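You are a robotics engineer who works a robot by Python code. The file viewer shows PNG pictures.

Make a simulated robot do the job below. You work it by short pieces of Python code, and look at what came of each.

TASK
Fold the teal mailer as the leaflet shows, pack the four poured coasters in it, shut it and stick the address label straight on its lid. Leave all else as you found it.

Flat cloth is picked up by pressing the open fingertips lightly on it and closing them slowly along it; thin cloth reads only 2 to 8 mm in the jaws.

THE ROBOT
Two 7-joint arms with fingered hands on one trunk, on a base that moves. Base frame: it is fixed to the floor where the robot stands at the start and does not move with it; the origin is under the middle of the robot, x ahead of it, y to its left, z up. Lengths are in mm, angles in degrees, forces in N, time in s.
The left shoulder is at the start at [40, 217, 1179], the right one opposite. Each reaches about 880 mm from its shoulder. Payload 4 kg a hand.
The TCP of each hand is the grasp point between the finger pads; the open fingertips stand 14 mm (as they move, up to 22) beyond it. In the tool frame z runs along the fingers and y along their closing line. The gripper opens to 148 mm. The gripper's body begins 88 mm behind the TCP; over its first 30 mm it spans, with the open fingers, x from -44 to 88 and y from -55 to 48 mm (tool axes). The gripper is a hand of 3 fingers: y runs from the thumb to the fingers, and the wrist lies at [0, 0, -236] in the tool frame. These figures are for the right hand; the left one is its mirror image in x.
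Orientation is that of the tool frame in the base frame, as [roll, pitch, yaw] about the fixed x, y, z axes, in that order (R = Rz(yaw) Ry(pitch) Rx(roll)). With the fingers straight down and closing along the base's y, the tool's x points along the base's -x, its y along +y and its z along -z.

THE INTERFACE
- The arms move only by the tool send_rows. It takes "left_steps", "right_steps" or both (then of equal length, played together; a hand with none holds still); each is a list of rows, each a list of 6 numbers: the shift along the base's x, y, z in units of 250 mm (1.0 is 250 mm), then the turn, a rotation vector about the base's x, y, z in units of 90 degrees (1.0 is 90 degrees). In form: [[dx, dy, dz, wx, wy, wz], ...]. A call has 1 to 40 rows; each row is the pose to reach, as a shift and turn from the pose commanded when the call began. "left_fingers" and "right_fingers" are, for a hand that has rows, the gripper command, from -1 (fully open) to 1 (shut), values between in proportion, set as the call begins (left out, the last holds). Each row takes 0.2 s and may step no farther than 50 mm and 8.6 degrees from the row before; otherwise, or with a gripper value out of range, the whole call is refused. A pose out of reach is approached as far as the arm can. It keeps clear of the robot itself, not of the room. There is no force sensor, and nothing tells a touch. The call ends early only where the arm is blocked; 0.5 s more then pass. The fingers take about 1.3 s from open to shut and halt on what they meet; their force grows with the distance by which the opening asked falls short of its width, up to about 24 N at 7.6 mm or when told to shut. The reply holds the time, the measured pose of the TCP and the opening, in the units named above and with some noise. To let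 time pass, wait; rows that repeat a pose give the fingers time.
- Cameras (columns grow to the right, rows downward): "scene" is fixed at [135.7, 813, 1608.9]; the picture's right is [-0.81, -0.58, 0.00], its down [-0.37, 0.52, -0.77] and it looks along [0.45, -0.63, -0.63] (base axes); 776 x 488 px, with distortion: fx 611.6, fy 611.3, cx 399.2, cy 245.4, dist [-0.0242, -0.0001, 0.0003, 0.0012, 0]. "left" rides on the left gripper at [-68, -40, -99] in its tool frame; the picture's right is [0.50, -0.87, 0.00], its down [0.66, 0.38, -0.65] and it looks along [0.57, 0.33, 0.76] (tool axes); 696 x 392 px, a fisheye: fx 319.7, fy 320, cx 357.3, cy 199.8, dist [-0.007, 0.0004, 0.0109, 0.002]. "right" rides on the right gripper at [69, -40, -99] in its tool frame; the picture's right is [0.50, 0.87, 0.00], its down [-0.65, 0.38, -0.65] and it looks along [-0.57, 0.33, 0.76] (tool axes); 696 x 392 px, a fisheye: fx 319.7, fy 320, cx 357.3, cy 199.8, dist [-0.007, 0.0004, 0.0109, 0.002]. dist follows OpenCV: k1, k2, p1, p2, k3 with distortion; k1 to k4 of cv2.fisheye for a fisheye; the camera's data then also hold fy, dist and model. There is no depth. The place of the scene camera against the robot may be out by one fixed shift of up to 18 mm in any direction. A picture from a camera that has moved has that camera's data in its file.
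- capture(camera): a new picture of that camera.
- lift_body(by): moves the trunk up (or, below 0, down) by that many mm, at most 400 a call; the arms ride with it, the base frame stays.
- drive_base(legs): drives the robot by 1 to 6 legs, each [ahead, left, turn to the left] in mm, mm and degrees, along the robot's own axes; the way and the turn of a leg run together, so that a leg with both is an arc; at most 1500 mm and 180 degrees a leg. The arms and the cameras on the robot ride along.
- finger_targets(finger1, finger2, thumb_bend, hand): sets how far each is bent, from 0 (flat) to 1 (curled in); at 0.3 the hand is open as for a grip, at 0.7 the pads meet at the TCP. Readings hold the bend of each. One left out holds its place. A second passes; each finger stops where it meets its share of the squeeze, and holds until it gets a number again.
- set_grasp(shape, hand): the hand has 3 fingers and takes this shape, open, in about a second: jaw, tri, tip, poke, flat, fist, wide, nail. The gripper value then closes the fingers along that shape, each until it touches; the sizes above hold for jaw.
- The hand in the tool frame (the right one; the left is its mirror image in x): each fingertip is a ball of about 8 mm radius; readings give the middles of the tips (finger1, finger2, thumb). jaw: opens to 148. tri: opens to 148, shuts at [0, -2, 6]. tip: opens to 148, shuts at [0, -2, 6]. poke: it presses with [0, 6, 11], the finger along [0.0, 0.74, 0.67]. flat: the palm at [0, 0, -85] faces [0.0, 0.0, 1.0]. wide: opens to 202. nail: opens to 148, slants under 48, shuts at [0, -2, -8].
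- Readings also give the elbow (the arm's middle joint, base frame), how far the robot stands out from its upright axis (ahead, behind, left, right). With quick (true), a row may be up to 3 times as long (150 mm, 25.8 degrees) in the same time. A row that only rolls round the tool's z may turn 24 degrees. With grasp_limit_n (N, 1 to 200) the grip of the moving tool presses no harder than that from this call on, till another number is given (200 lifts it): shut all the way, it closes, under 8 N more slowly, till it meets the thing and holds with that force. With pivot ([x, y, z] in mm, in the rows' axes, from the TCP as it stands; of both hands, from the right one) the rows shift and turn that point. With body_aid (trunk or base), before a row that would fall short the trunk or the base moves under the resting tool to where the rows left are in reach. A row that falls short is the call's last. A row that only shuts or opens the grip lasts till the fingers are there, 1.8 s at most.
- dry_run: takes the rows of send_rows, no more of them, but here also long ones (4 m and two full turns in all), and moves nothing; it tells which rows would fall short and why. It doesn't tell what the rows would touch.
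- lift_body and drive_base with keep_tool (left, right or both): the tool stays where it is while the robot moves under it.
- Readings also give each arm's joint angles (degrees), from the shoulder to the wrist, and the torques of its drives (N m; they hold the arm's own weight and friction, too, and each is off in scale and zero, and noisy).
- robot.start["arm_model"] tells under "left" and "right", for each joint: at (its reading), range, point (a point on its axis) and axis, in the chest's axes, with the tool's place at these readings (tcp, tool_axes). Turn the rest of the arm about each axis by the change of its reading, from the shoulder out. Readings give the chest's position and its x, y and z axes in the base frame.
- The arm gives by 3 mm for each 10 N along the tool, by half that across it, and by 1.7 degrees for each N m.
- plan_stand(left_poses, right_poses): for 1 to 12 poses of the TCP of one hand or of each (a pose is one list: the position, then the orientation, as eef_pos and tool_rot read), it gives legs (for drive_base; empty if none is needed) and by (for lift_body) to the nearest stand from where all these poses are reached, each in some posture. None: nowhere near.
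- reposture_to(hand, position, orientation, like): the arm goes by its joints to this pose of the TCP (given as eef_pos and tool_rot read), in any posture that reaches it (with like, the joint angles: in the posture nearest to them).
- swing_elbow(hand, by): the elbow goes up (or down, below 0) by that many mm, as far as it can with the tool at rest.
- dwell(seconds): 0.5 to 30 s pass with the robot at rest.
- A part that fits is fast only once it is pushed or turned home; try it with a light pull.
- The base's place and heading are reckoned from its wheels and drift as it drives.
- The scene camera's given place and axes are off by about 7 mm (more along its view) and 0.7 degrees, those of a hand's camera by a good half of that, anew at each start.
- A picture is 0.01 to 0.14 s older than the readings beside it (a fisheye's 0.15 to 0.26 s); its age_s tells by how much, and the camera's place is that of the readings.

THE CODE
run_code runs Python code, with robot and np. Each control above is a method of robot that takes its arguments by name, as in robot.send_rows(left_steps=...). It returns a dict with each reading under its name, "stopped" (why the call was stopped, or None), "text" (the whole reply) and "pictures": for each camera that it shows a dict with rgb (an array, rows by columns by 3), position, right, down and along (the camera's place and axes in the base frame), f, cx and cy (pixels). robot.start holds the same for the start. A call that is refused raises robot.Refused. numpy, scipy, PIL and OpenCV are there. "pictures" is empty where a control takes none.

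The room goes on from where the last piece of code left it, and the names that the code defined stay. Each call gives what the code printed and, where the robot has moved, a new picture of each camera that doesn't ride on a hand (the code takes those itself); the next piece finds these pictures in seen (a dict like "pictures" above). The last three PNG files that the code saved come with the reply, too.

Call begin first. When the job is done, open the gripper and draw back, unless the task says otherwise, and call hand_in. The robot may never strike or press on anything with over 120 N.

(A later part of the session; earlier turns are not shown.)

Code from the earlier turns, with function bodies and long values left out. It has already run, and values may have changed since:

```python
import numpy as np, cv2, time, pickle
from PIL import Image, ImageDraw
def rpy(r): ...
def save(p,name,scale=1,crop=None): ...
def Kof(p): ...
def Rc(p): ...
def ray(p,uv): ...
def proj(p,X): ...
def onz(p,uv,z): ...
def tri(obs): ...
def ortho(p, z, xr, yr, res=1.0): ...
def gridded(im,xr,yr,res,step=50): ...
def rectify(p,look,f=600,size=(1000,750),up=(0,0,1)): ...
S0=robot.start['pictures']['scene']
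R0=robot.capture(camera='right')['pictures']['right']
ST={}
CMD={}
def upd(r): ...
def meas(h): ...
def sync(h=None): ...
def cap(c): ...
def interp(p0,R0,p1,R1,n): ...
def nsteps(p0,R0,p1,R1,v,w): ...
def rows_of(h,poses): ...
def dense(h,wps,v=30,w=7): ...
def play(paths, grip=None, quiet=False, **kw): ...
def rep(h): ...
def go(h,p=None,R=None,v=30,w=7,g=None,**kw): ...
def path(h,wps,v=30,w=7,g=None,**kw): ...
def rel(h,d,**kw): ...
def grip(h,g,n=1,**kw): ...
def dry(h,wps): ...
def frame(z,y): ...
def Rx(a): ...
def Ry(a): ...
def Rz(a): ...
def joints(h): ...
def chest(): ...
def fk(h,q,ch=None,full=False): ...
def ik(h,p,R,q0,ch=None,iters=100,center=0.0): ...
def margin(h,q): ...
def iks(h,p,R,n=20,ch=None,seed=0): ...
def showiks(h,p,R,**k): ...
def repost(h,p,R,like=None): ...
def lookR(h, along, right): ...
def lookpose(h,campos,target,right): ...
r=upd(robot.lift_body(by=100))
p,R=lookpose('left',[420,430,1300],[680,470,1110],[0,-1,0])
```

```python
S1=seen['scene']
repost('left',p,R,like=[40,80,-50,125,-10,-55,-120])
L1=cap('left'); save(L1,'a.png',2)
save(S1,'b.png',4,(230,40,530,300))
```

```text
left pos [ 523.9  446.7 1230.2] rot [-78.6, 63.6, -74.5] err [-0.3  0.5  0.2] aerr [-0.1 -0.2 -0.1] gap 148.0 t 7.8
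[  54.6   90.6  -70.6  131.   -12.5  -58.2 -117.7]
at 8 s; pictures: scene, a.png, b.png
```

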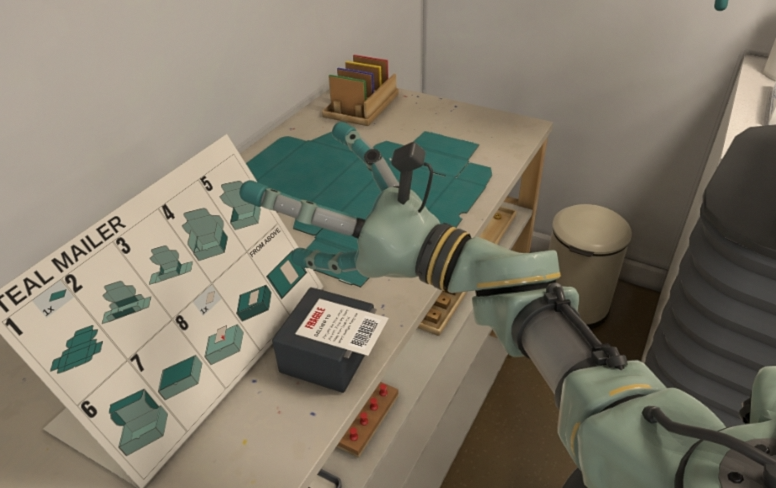

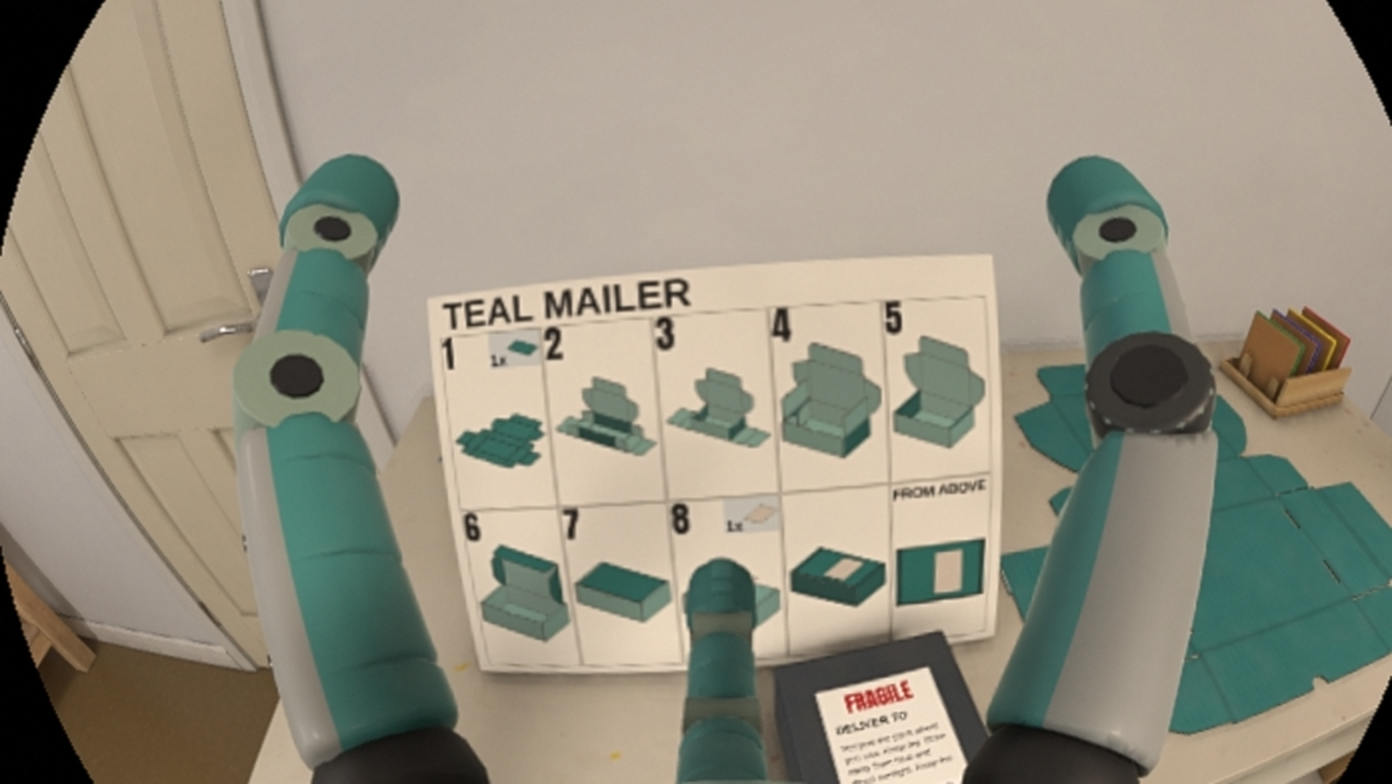

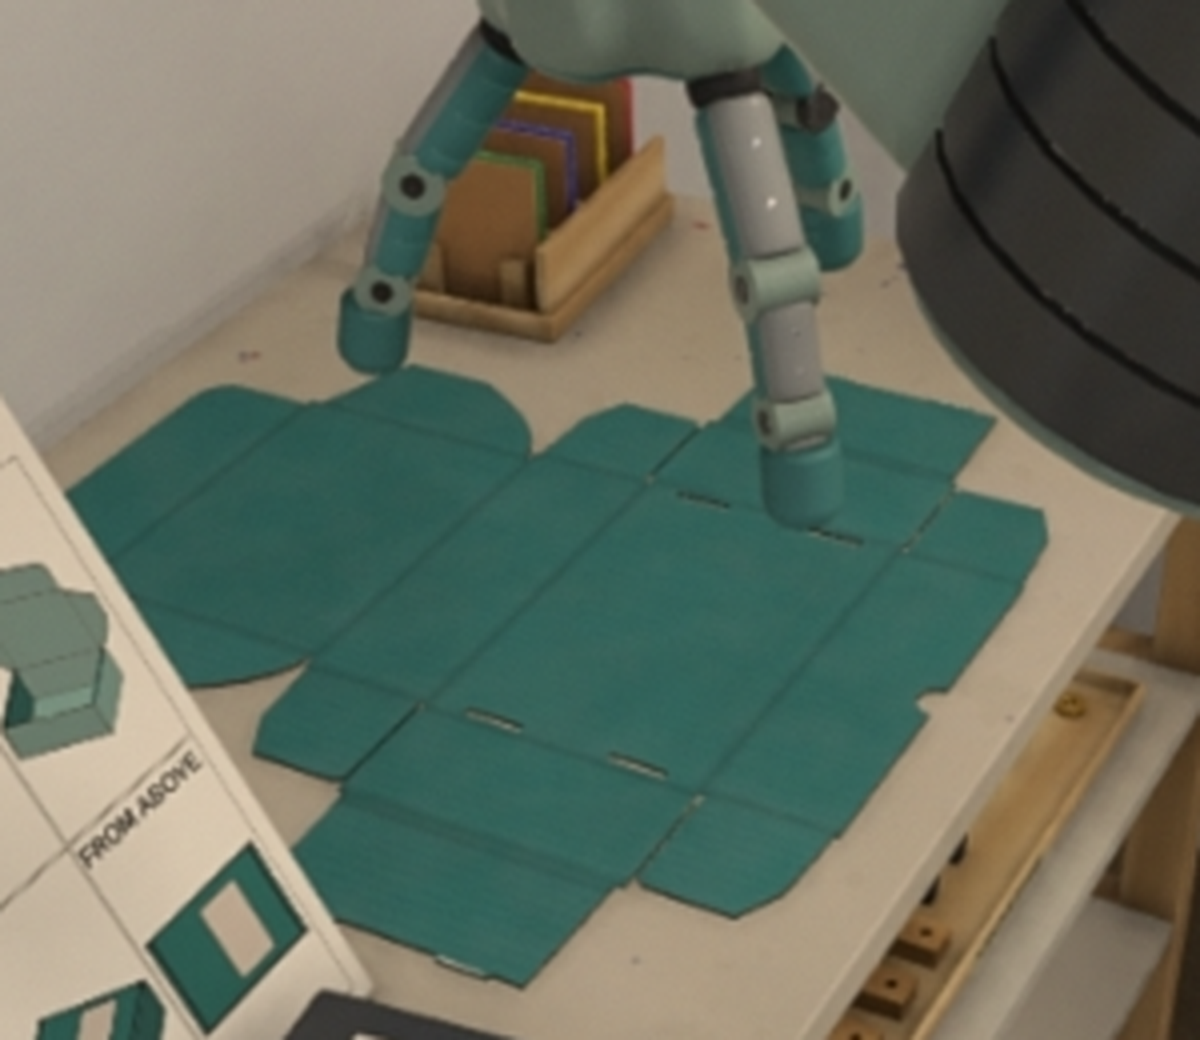

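```python
S2=seen['scene']
print(tri([(S0,(455/2,269/2)),(L1,(992/2,255/2))]))
print(tri([(S0,(645/2,572/2)),(L1,(994/2,637/2))]))
print(tri([(S0,(287/2,975/2)),(L1,(481/2,671/2))]))
p,R=lookpose('left',[540,400,1200],[760,430,1030],[0,-1,0]); print(p)
tips=p+R.apply(np.array(ST['left_fingertips'])); print(tips)
print(dry('left',[(p,R)]))
```

```text
(array([ 862.5,  272.2, 1120.5]), [7.5, 7.5])
(array([671.6, 279.7, 906.8]), [3.5, 3.5])
(array([643.2, 674.2, 865.7]), [0.9, 0.9])
[ 642.5  414.2 1127.1]
[[ 640.4  482.3 1172.7]
 [ 652.8  420.5 1045.9]
 [ 652.6  341.  1163.6]]
every row is in reach
left fingertips at the last pose, as now bent (base frame): [[640.0, 482.0, 1173.0], [653.0, 420.0, 1046.0], [652.0, 341.0, 1164.0]]
at 8 s; pictures: scene
```

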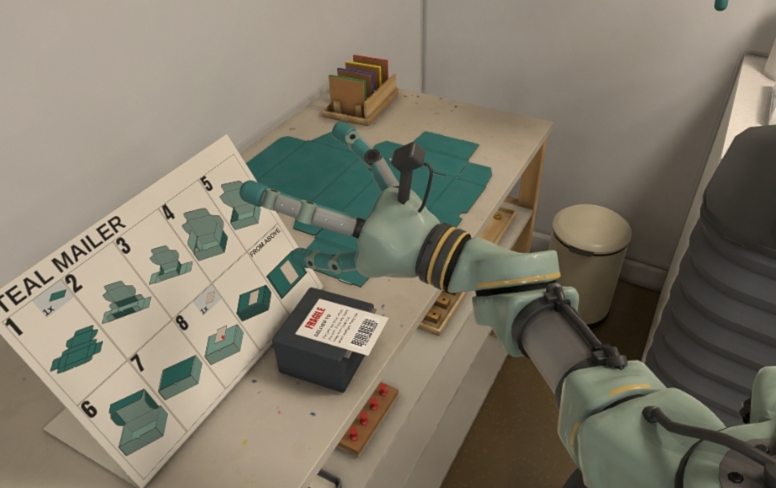

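```python
p,R=lookpose('left',[600,400,1190],[800,430,1030],[0,-1,0]); print(p)
go('left',p,R)
L2=cap('left'); 
save(rectify(L2,[790,400,1030],f=900,size=(1400,1000)),'a.png')
p,R=lookpose('left',[560,400,1130],[740,430,960],[0,-1,0]); print(p, p+R.apply(np.array(ST['left_fingertips'])))
```

```text
[ 701.2  415.3 1115.5]
left pos [ 701.6  416.5 1114.8] rot [-84.3, 64.0, -79.7] err [ 0.4  1.2 -0.7] aerr [-0.  -0.2  0.1] gap 148.0 t 10.0
[ 654.7  415.8 1047.5] [[ 656.4  483.6 1093.7]
 [ 656.8  422.9  965.8]
 [ 669.   342.5 1082.2]]
at 10 s; pictures: scene, a.png
```

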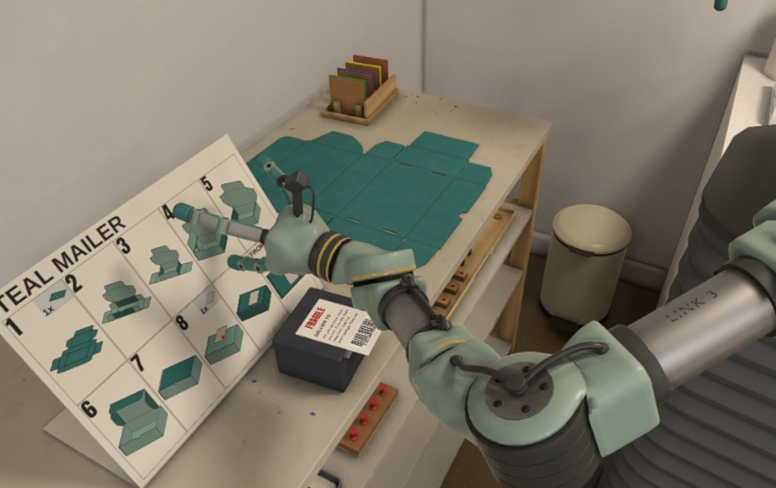

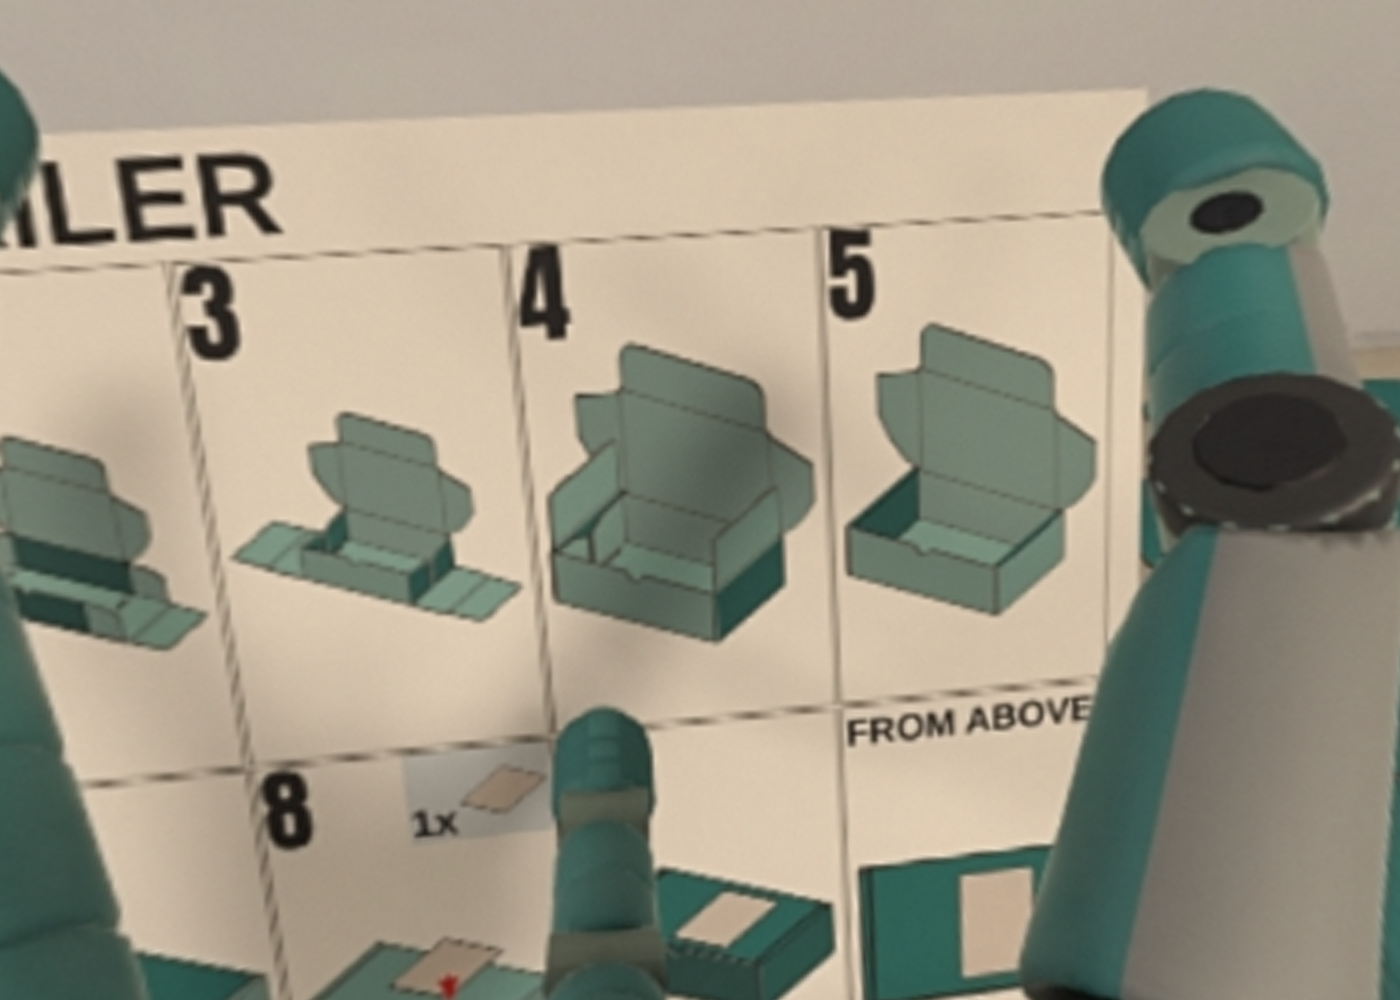

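```python
p,R=lookpose('left',[590,420,1160],[690,435,900],[0,-1,0]); print(p, p+R.apply(np.array(ST['left_fingertips'])))
print(dry('left',[(p,R)]))
go('left',p,R,v=20)
L3=cap('left'); 
save(rectify(L3,[720,450,950],f=800,size=(1400,900)),'a.png'); save(L3,'b.png',2)
```

```text
[ 640.   427.4 1043.9] [[ 663.2  497.  1080.6]
 [ 606.7  430.6  969. ]
 [ 666.2  355.1 1073.6]]
every row is in reach
left fingertips at the last pose, as now bent (base frame): [[663.0, 497.0, 1081.0], [607.0, 431.0, 969.0], [666.0, 355.0, 1074.0]]
left pos [ 639.4  427.6 1043.4] rot [-140.0, 52.0, -130.5] err [-0.6  0.2 -0.5] aerr [0.1 0.1 0. ] gap 148.0 t 11.6
at 12 s; pictures: scene, a.png, b.png
```

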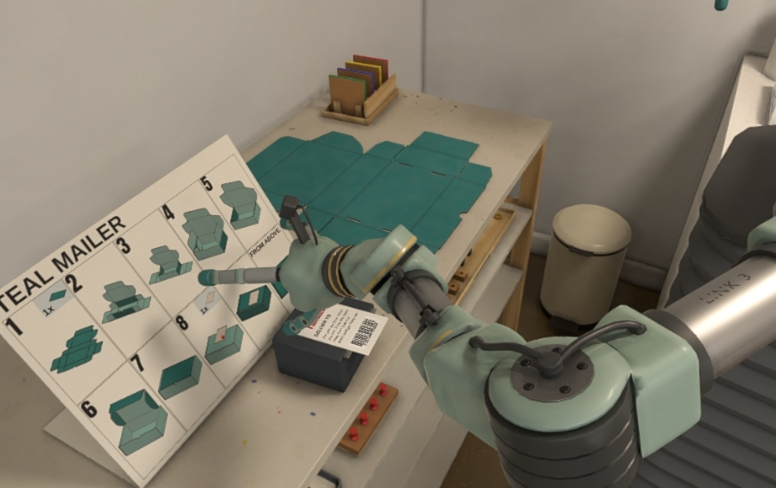

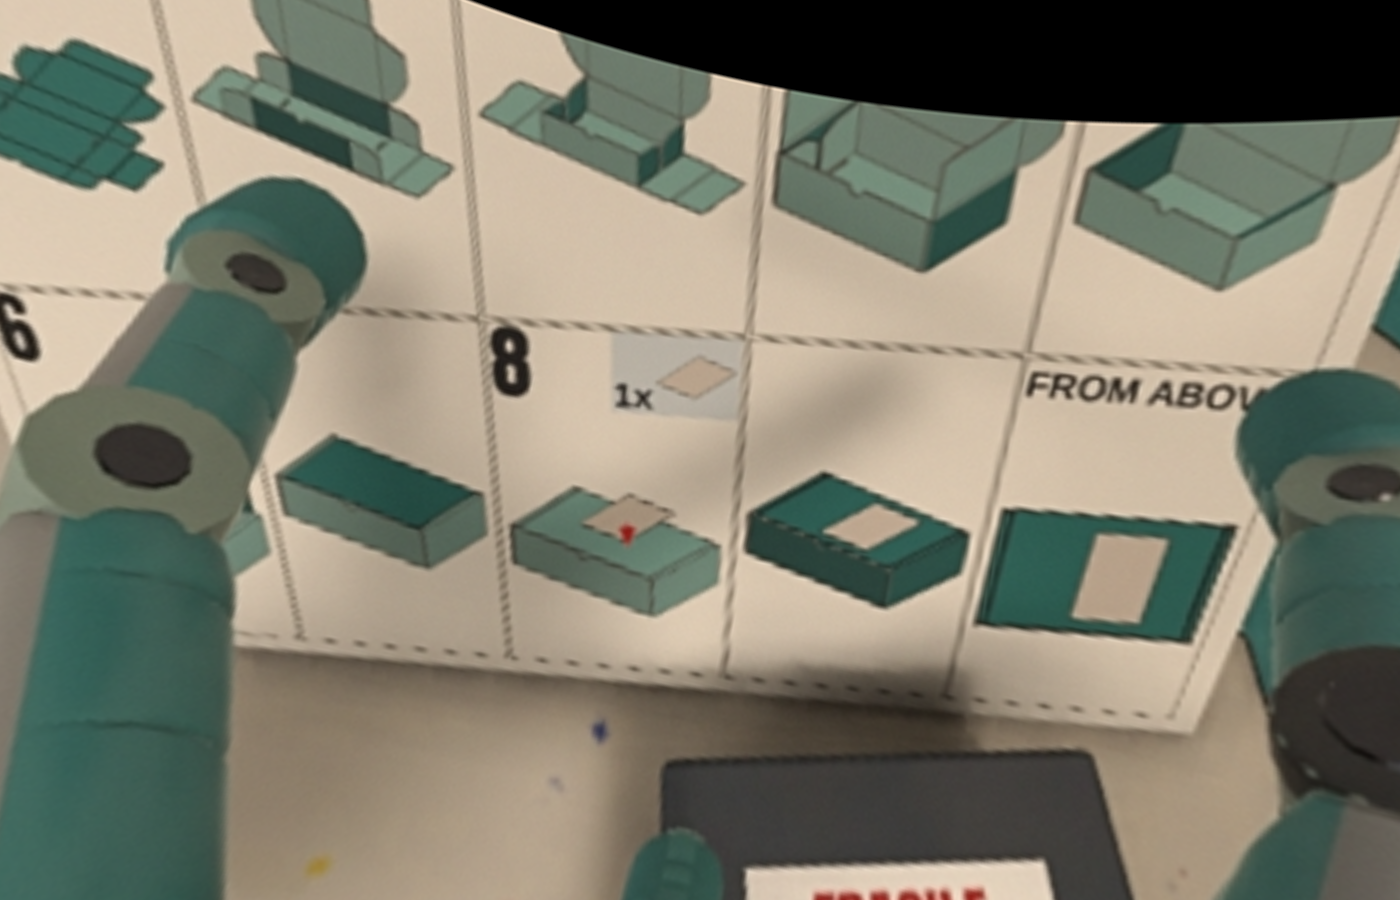

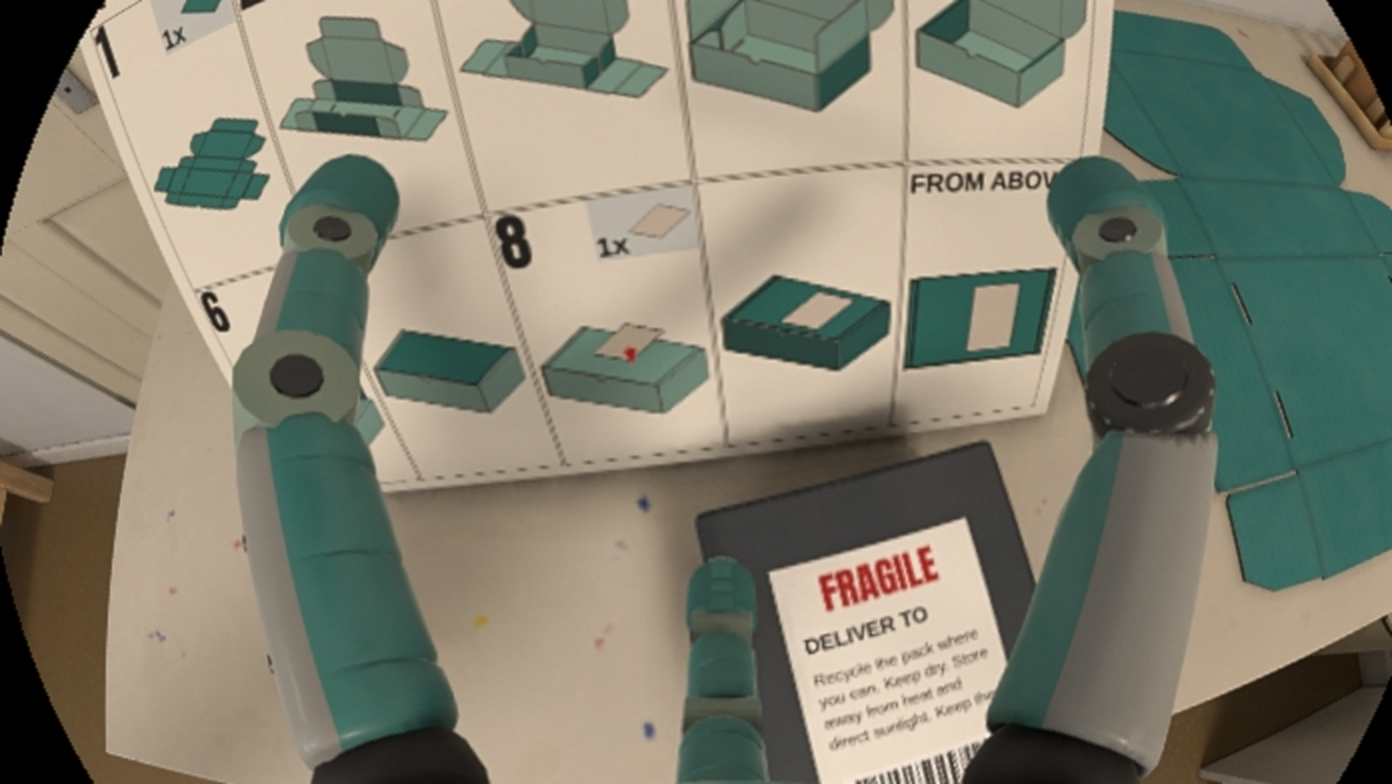

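```python
go('left',[600,420,1200],None)
p,R=lookpose('left',[620,60,1250],[760,-30,870],[0,-1,0]); print(p)
print(dry('left',[(p,R)]))
go('left',p,R)
L4=cap('left'); save(L4,'a.png',2)
xr=(500,1150); yr=(-450,350)
gridded(ortho(L4,870,xr,yr,.6),xr,yr,.6).save('b.png')
```

```text
left pos [ 598.2  419.8 1200. ] rot [-140.2, 51.9, -130.4] err [-1.8 -0.2  0. ] aerr [0.1 0.2 0.3] gap 148.0 t 13.4
[ 667.4   33.2 1135.7]
every row is in reach
left fingertips at the last pose, as now bent (base frame): [[698.0, 107.0, 1154.0], [632.0, 21.0, 1062.0], [687.0, -31.0, 1183.0]]
left pos [ 667.5   33.5 1135.4] rot [-127.6, 40.0, -126.9] err [ 0.1  0.3 -0.3] aerr [-0.   0.   0.2] gap 148.0 t 17.3
at 17 s; pictures: scene, a.png, b.png
```

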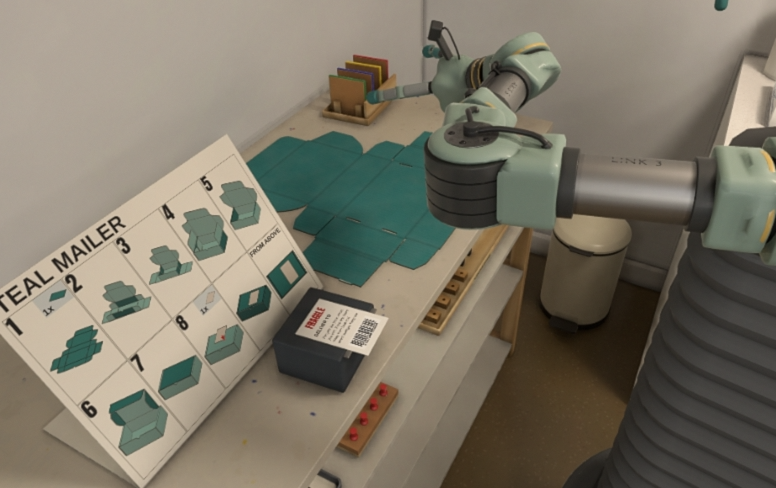

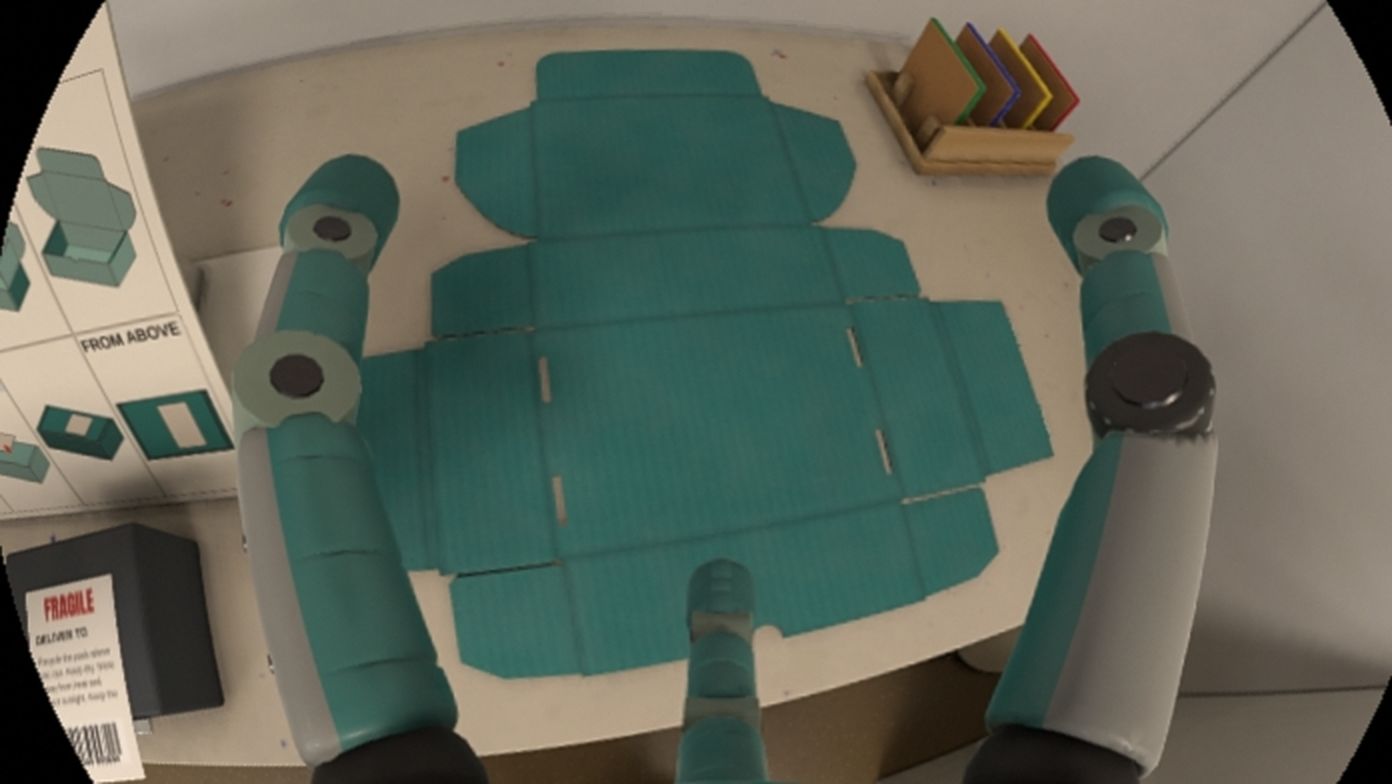

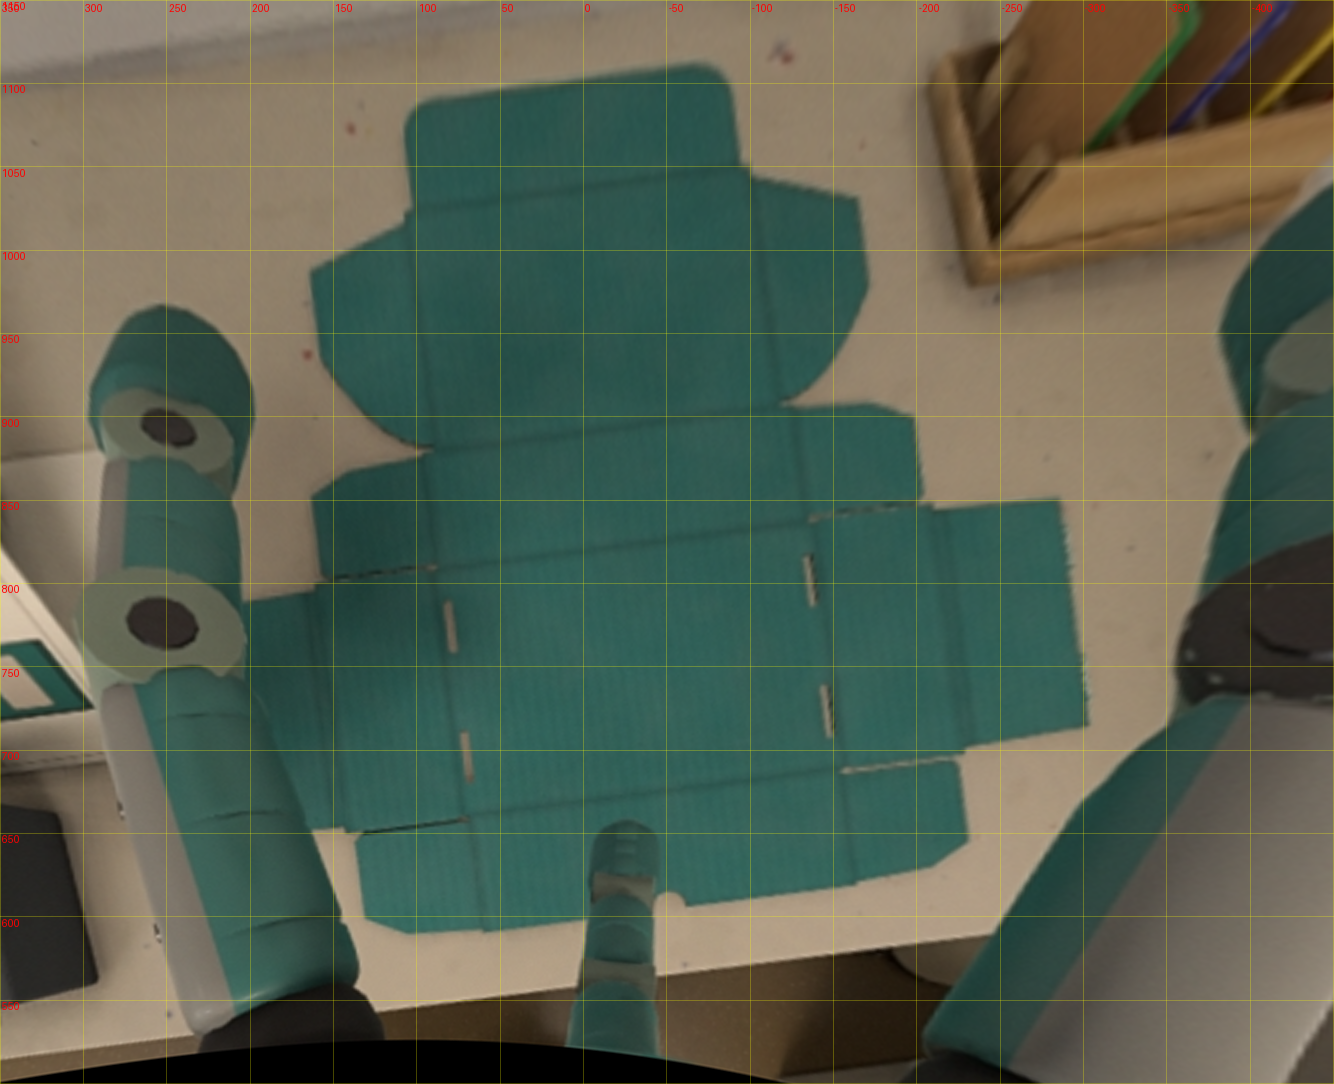

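```python
Rf=frame([1,-.3,-.3],[0,0,-1])
print(dry('left',[([560,200,1250],CMD['left'][1])]))
go('left',[560,200,1250])
for b in [0,.1,.2,.3,.4,.5,.6,.65]:
    r=upd(robot.finger_targets(finger1=b,finger2=b,thumb_bend=b,hand='left')); print(b,ST['left_bend'],ST['left_fingertips'])
for b in [.7,.8,.9,1]:
    r=upd(robot.finger_targets(finger1=0.2,finger2=0.2,thumb_bend=b,hand='left')); print(b,ST['left_bend'],ST['left_fingertips'])
ims=[]
for s in ['flat','poke','fist','nail','tip']:
    r=upd(robot.set_grasp(shape=s,hand='left')); print(s,ST['left_bend'],ST['left_fingertips'],ST['left_finger_gap'])
    ims.append(cap('left')['rgb'])
ims.append(ims[-1]*0)
Image.fromarray(np.vstack([np.hstack(ims[i:i+2]) for i in (0,2,4)])).save('a.png')
```

```text
every row is in reach
left fingertips at the last pose, as now bent (base frame): [[591.0, 274.0, 1268.0], [525.0, 187.0, 1177.0], [580.0, 136.0, 1297.0]]
left pos [ 559.8  199.  1250. ] rot [-127.6, 40.1, -126.9] err [-0.2 -1.   0. ] aerr [ 0.1 -0.1  0.2] gap 148.0 t 19.5
0 [0.02, 0.02, 0.02] [[-97.0, 56.7, -13.1], [96.2, 55.6, -13.9], [-0.5, -112.3, -13.9]]
0.1 [0.09, 0.09, 0.08] [[-90.8, 51.7, -6.6], [90.5, 51.4, -6.9], [0.7, -104.2, -6.6]]
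0.2 [0.2, 0.2, 0.1] [[-81.0, 46.7, 0.4], [80.9, 47.6, 0.2], [0.2, -93.0, -0.6]]
0.3 [0.3, 0.3, 0.29] [[-71.2, 40.7, 6.4], [71.3, 41.4, 5.8], [-0.2, -82.2, 6.2]]
0.4 [0.39, 0.39, 0.36] [[-55.8, 31.5, 6.3], [55.5, 32.3, 5.8], [0.2, -70.9, 6.1]]
0.5 [0.5, 0.5, 0.5] [[-39.1, 21.3, 6.0], [38.7, 22.7, 6.7], [0.0, -44.9, 5.9]]
0.6 [0.6, 0.6, 0.6] [[-23.1, 13.3, 5.8], [23.1, 13.0, 5.3], [0.2, -28.0, 6.5]]
0.65 [0.65, 0.65, 0.65] [[-14.3, 9.1, 4.9], [14.6, 9.0, 6.1], [0.0, -17.8, 5.8]]
0.7 [0.32, 0.32, 0.7] [[-68.1, 39.4, 5.9], [67.5, 38.8, 5.7], [0.5, -7.7, 5.9]]
0.8 [0.2, 0.19, 0.8] [[-81.4, 47.0, -0.4], [81.9, 46.8, 0.1], [-0.1, 8.7, -6.5]]
0.9 [0.2, 0.19, 0.89] [[-81.4, 47.0, -0.4], [81.9, 46.8, 0.1], [-0.4, 21.3, -20.8]]
1 [0.2, 0.19, 1.0] [[-81.4, 47.0, -0.4], [81.9, 46.8, 0.1], [-0.2, 30.1, -31.4]]
flat [0.58, 0.58, 0.77] [[-17.1, 15.2, 14.3], [18.7, 9.7, 16.5], [0.2, 32.9, -9.7]] 0.0
poke [0.78, 0.78, 0.92] [[-14.1, 7.8, -29.8], [15.2, 8.6, -29.9], [0.3, 1.6, 5.1]] 0.0
fist [0.85, 0.96, 1.0] [[13.7, -7.7, -15.0], [-13.7, -19.8, -36.4], [-0.3, 32.7, -35.7]] 0.0
nail [0.37, 0.4, 0.27] [[-59.1, 31.5, 10.7], [56.3, 27.9, 10.6], [0.5, -69.2, 10.3]] 147.0
tip [0.3, 0.3, 0.3] [[-70.8, 40.4, 5.9], [70.8, 41.0, 5.8], [-0.8, -81.7, 5.8]] 147.3
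at 37 s; pictures: scene, a.png
```

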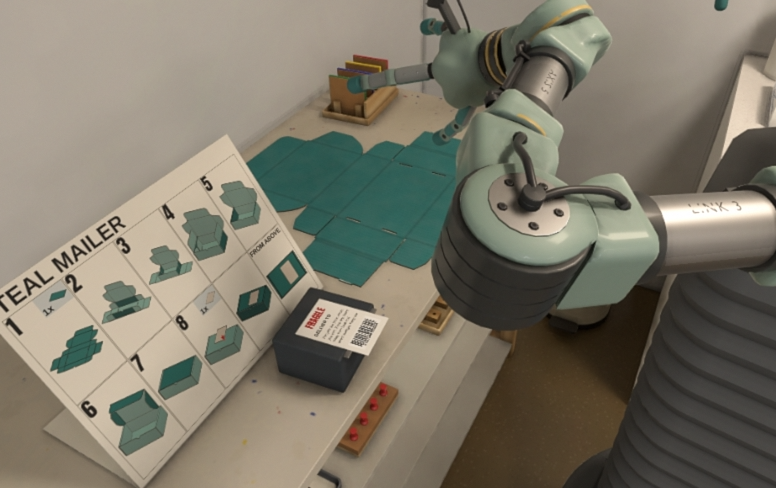

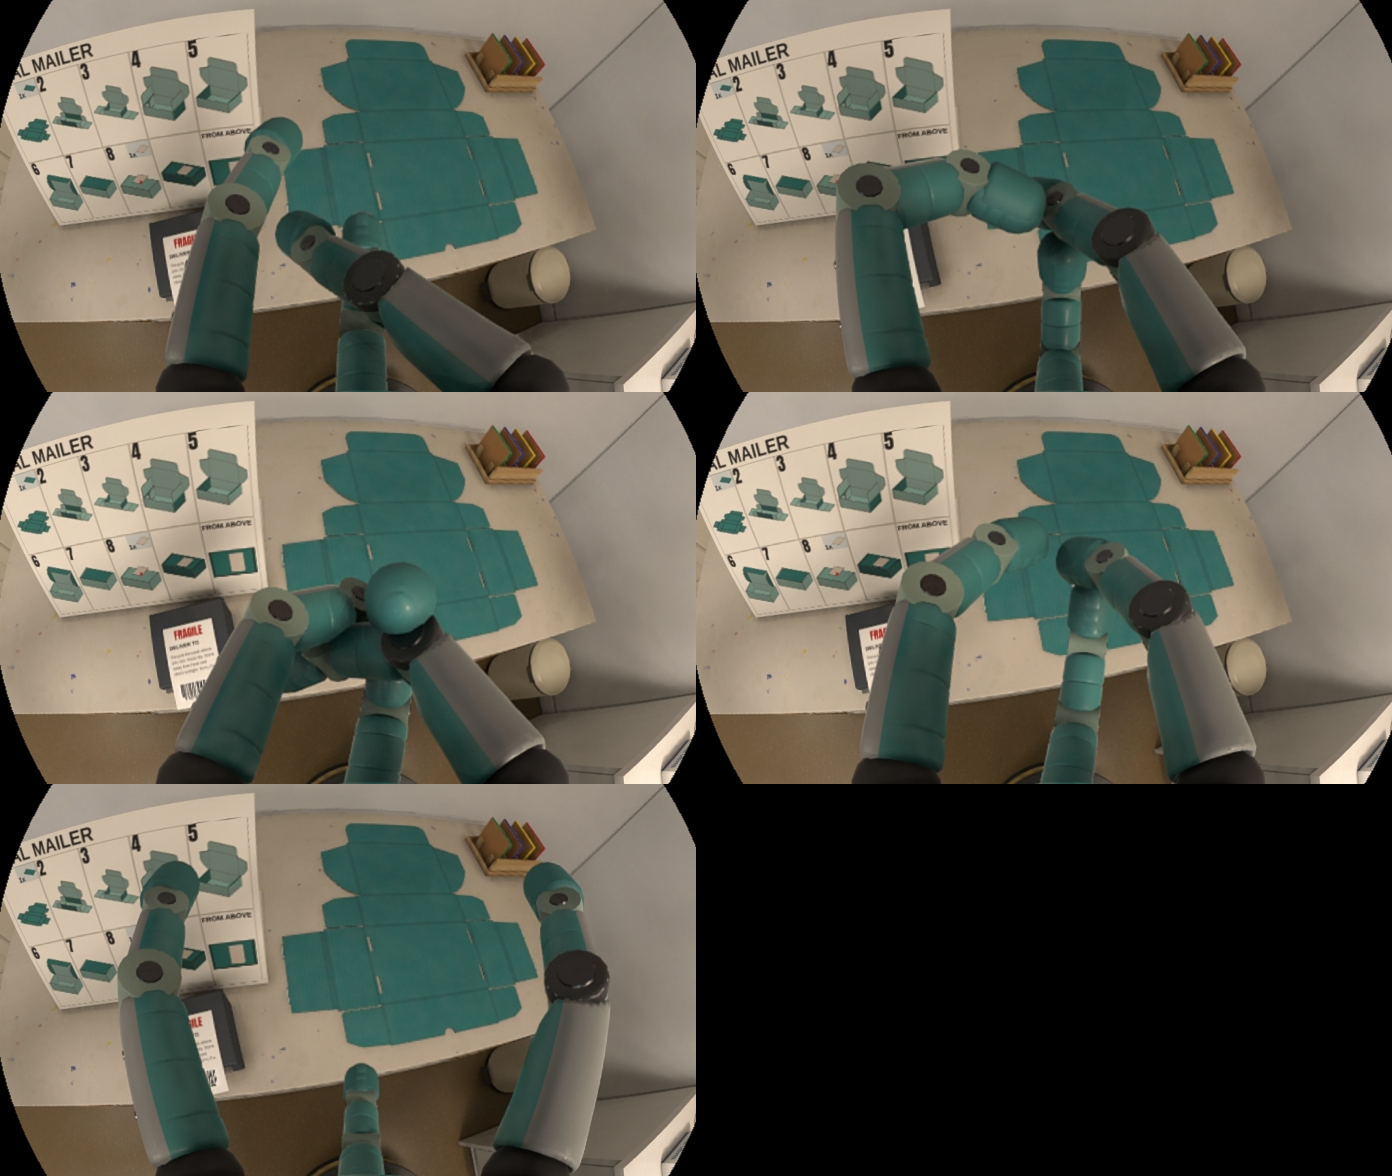

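```python
upd(robot.set_grasp(shape='nail',hand='left'))
ims=[]
for g in [-1,0,0.35,0.6,0.8,1]:
    grip('left',g,n=5,quiet=True); print(g,ST['left_bend'],ST['left_fingertips'],ST['left_finger_gap'])
    ims.append(cap('left')['rgb'])
Image.fromarray(np.vstack([np.hstack(ims[i:i+2]) for i in (0,2,4)])).save('a.png')
Image.fromarray(np.hstack([cv2.resize(im[60:300,220:500],None,fx=2.5,fy=2.5,interpolation=cv2.INTER_CUBIC) for im in (ims[2],ims[4])])).save('b.png')
```

```text
-1 [0.3, 0.3, 0.3] [[-70.8, 40.4, 5.9], [70.8, 41.0, 5.8], [-0.8, -81.7, 5.8]] 147.3
0 [0.5, 0.51, 0.5] [[-38.5, 22.9, 5.7], [38.1, 22.5, 5.4], [0.1, -45.1, 5.7]] 73.1
0.35 [0.61, 0.61, 0.49] [[-28.0, 16.1, -7.6], [27.2, 15.6, -7.6], [-0.2, -32.2, -8.0]] 48.4
0.6 [0.67, 0.67, 0.55] [[-18.8, 11.2, -8.4], [19.8, 11.6, -7.6], [-0.4, -23.2, -7.1]] 28.7
0.8 [0.71, 0.72, 0.59] [[-13.1, 8.2, -7.5], [12.9, 7.4, -7.6], [0.3, -16.2, -7.1]] 14.6
1 [0.75, 0.75, 0.85] [[-6.1, 2.2, -8.5], [4.9, 2.7, -7.6], [-0.4, -5.7, -8.7]] 0.0
at 49 s; pictures: scene, a.png, b.png
```

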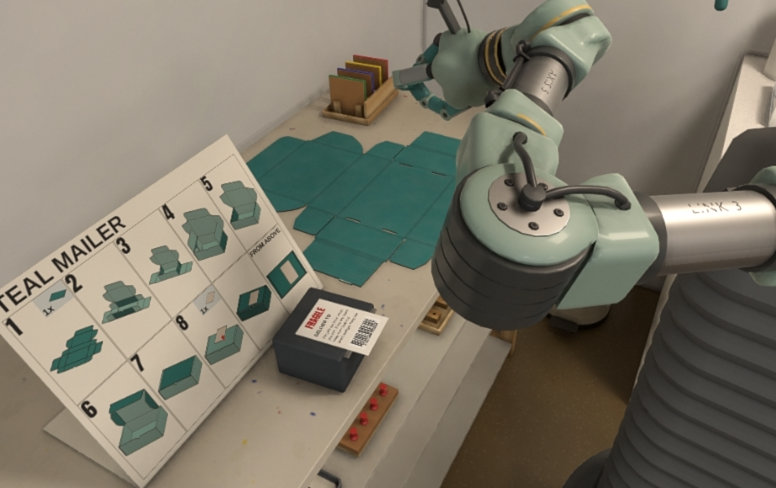

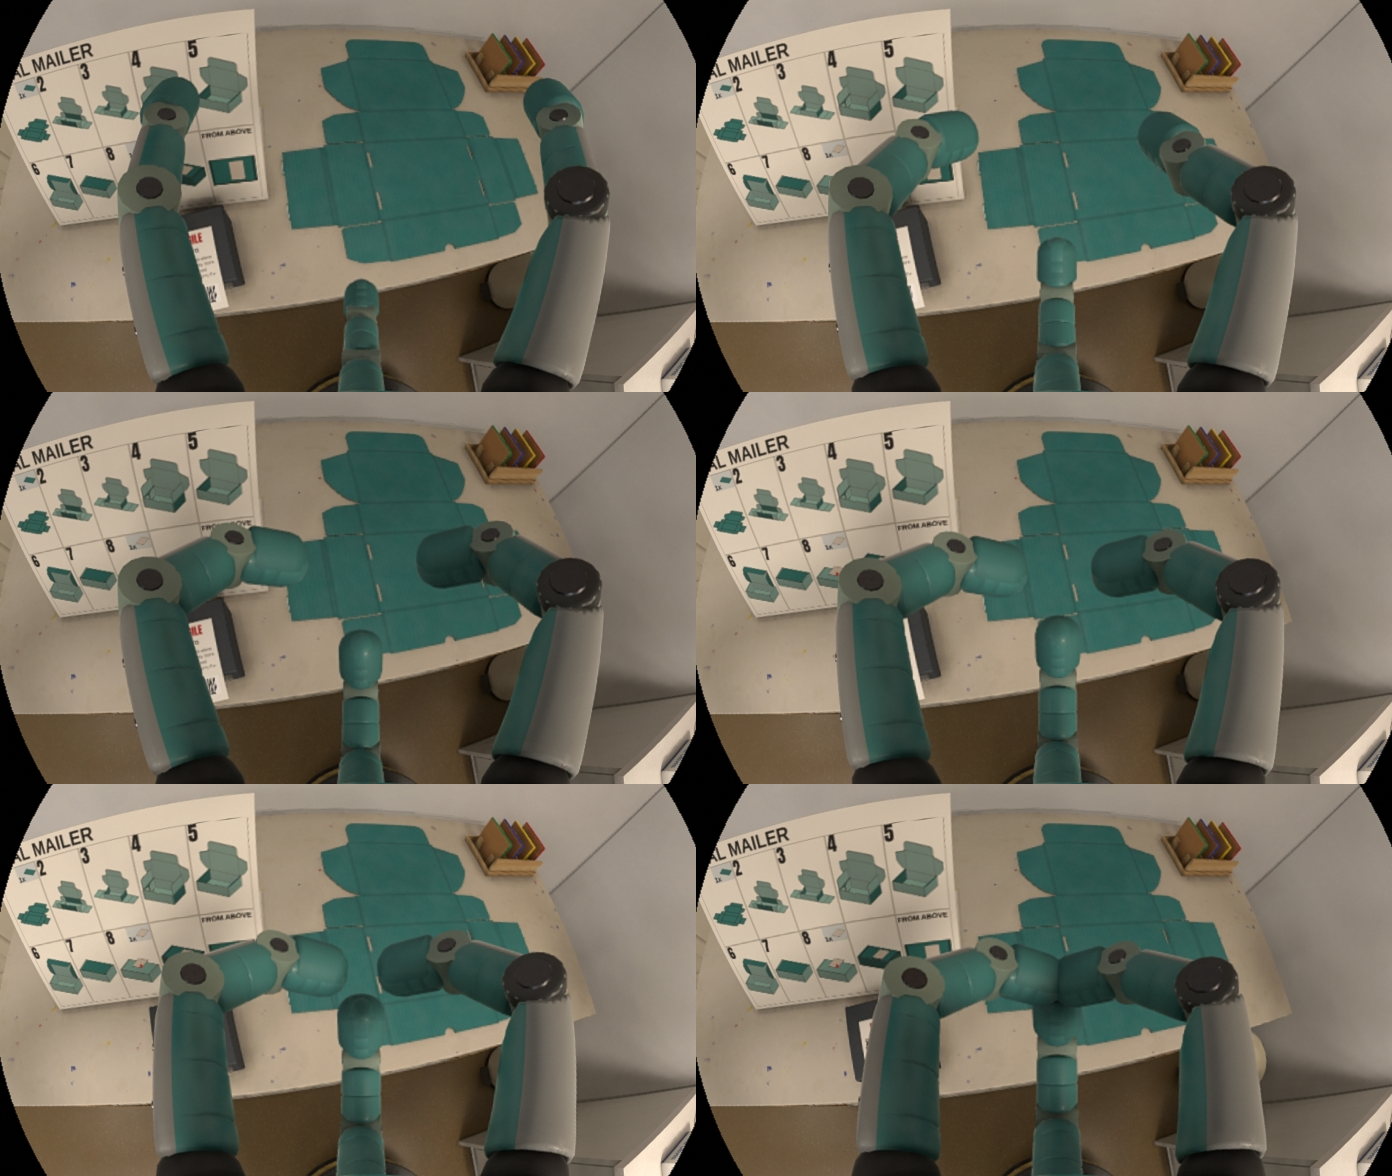

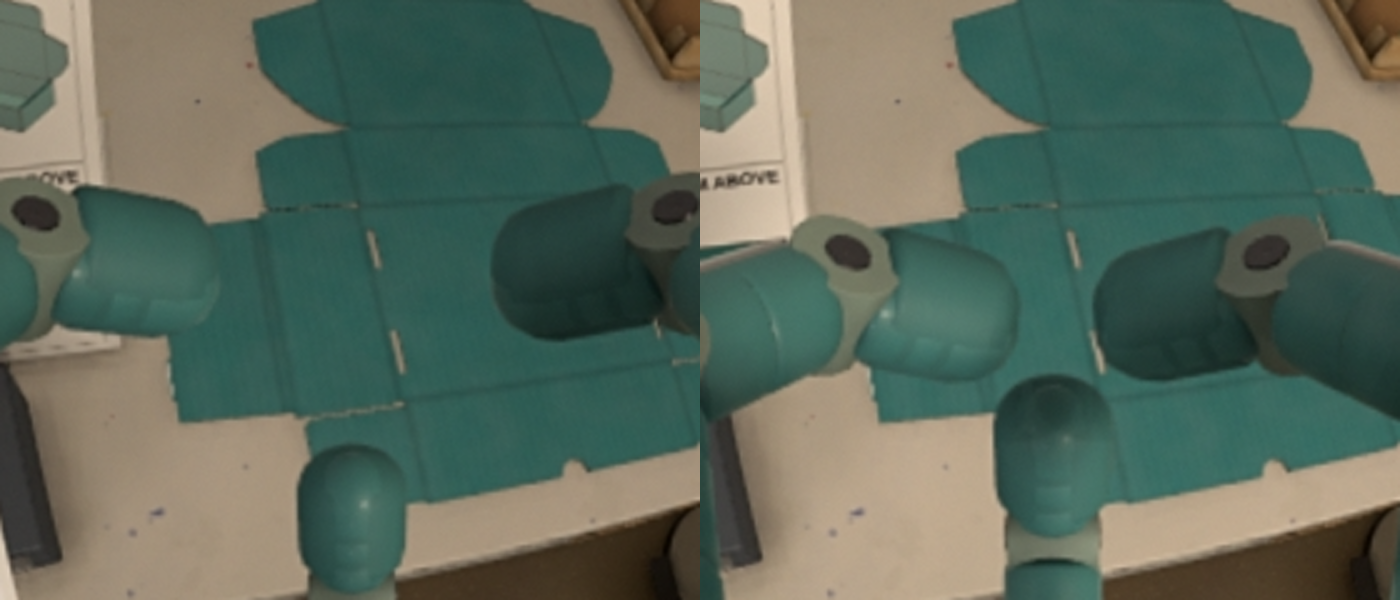

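```python
upd(robot.set_grasp(shape='jaw',hand='left'))
pl,Rl=lookpose('left',[480,200,1370],[640,100,900],[0,-1,0])
go('left',pl,Rl,g=-1)
print(joints('left'))
pr,Rr=lookpose('right',[480,-200,1370],[640,-100,900],[0,-1,0]); print(pr)
showiks('right',pr,Rr)
```

```text
left pos [ 524.9  176.2 1253.7] rot [-130.1, 40.1, -128.4] err [ 0.2  0.6 -0.4] aerr [ 0.1  0.  -0.1] gap 147.6 t 50.8
[ 104.5   52.4  -84.7  138.7   78.8  -97.5 -118. ]
[ 524.3 -175.  1253.5]
[  99.   51.  -79.  138.   80. -101. -118.] m 6 elb [ 287. -484. 1324.]
[ 63.  30. -27. 138. 154. 154. -67.] m 6 elb [ 340. -385. 1152.]
[ 109.   52.  -91.  138. -160.   94.    7.] m 4 elb [ 276. -486. 1358.]
at 51 s; pictures: scene
```

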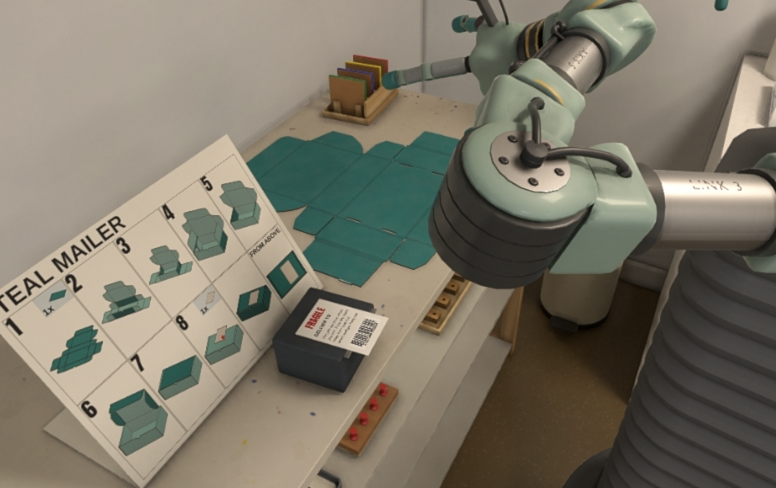

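```python
print('wall foot',onz(S1,[(536,259),(660,287)],0))
print('bin',onz(S1,[(570,328)],0))
print('counter',onz(S1,[(745,55),(705,180)],900), onz(S1,[(632,402)],0))
print('table corner',onz(S1,[(551,121),(420,90)],870), 'leg',onz(S1,[(514,352)],0))
print(onz(R0,[(345/2,150/2),(365/2,268/2),(606/2,75/2)],0))
```

```text
wall foot [[  777.4 -1030.5     0. ]
 [  316.5 -1157.7     0. ]]
bin [[ 511.8 -756.5   -0. ]]
counter [[  322.1 -1218.4   900. ]
 [  240.6  -441.8   900. ]] [[ 221.8 -572.9    0. ]]
table corner [[ 636.6 -547.   870. ]
 [1007.4 -501.9  870. ]] leg [[ 622.6 -540.6    0. ]]
[[1021.7 -970.5    0. ]
 [1301.3 -848.6    0. ]
 [ 636.4 -496.3    0. ]]
at 51 s; pictures: none, as the robot has not moved
```

```python
pr,Rr=lookpose('right',[480,-260,1370],[560,-330,900],[0,-1,0]); print(pr)
showiks('right',pr,Rr)
repost('right',pr,Rr,like=[99,51,-79,135,80,-101,-118])
R1=cap('right'); save(R1,'a.png',2)
xr=(-400,1100); yr=(-1400,300)
gridded(ortho(R1,0,xr,yr,2),xr,yr,2,100).save('b.png')
```

```text
[ 505.4 -278.6 1246.8]
[ -25.  136.   32.  136. -138.   66.   14.] m 8 elb [ 179. -458. 1517.]
[ 114.   59.  -92.  136. -153.  108.  -22.] m 8 elb [ 235. -516. 1363.]
right pos [ 506.2 -278.1 1247.7] rot [-157.7, -46.9, -37.4] err [0.8 0.5 0.9] aerr [ 0.1  0.2 -0.1] gap 147.8 t 57.3
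[ 108.3   59.7  -84.2  136.4   98.2 -112.8 -131.6]
at 57 s; pictures: scene, a.png, b.png
```

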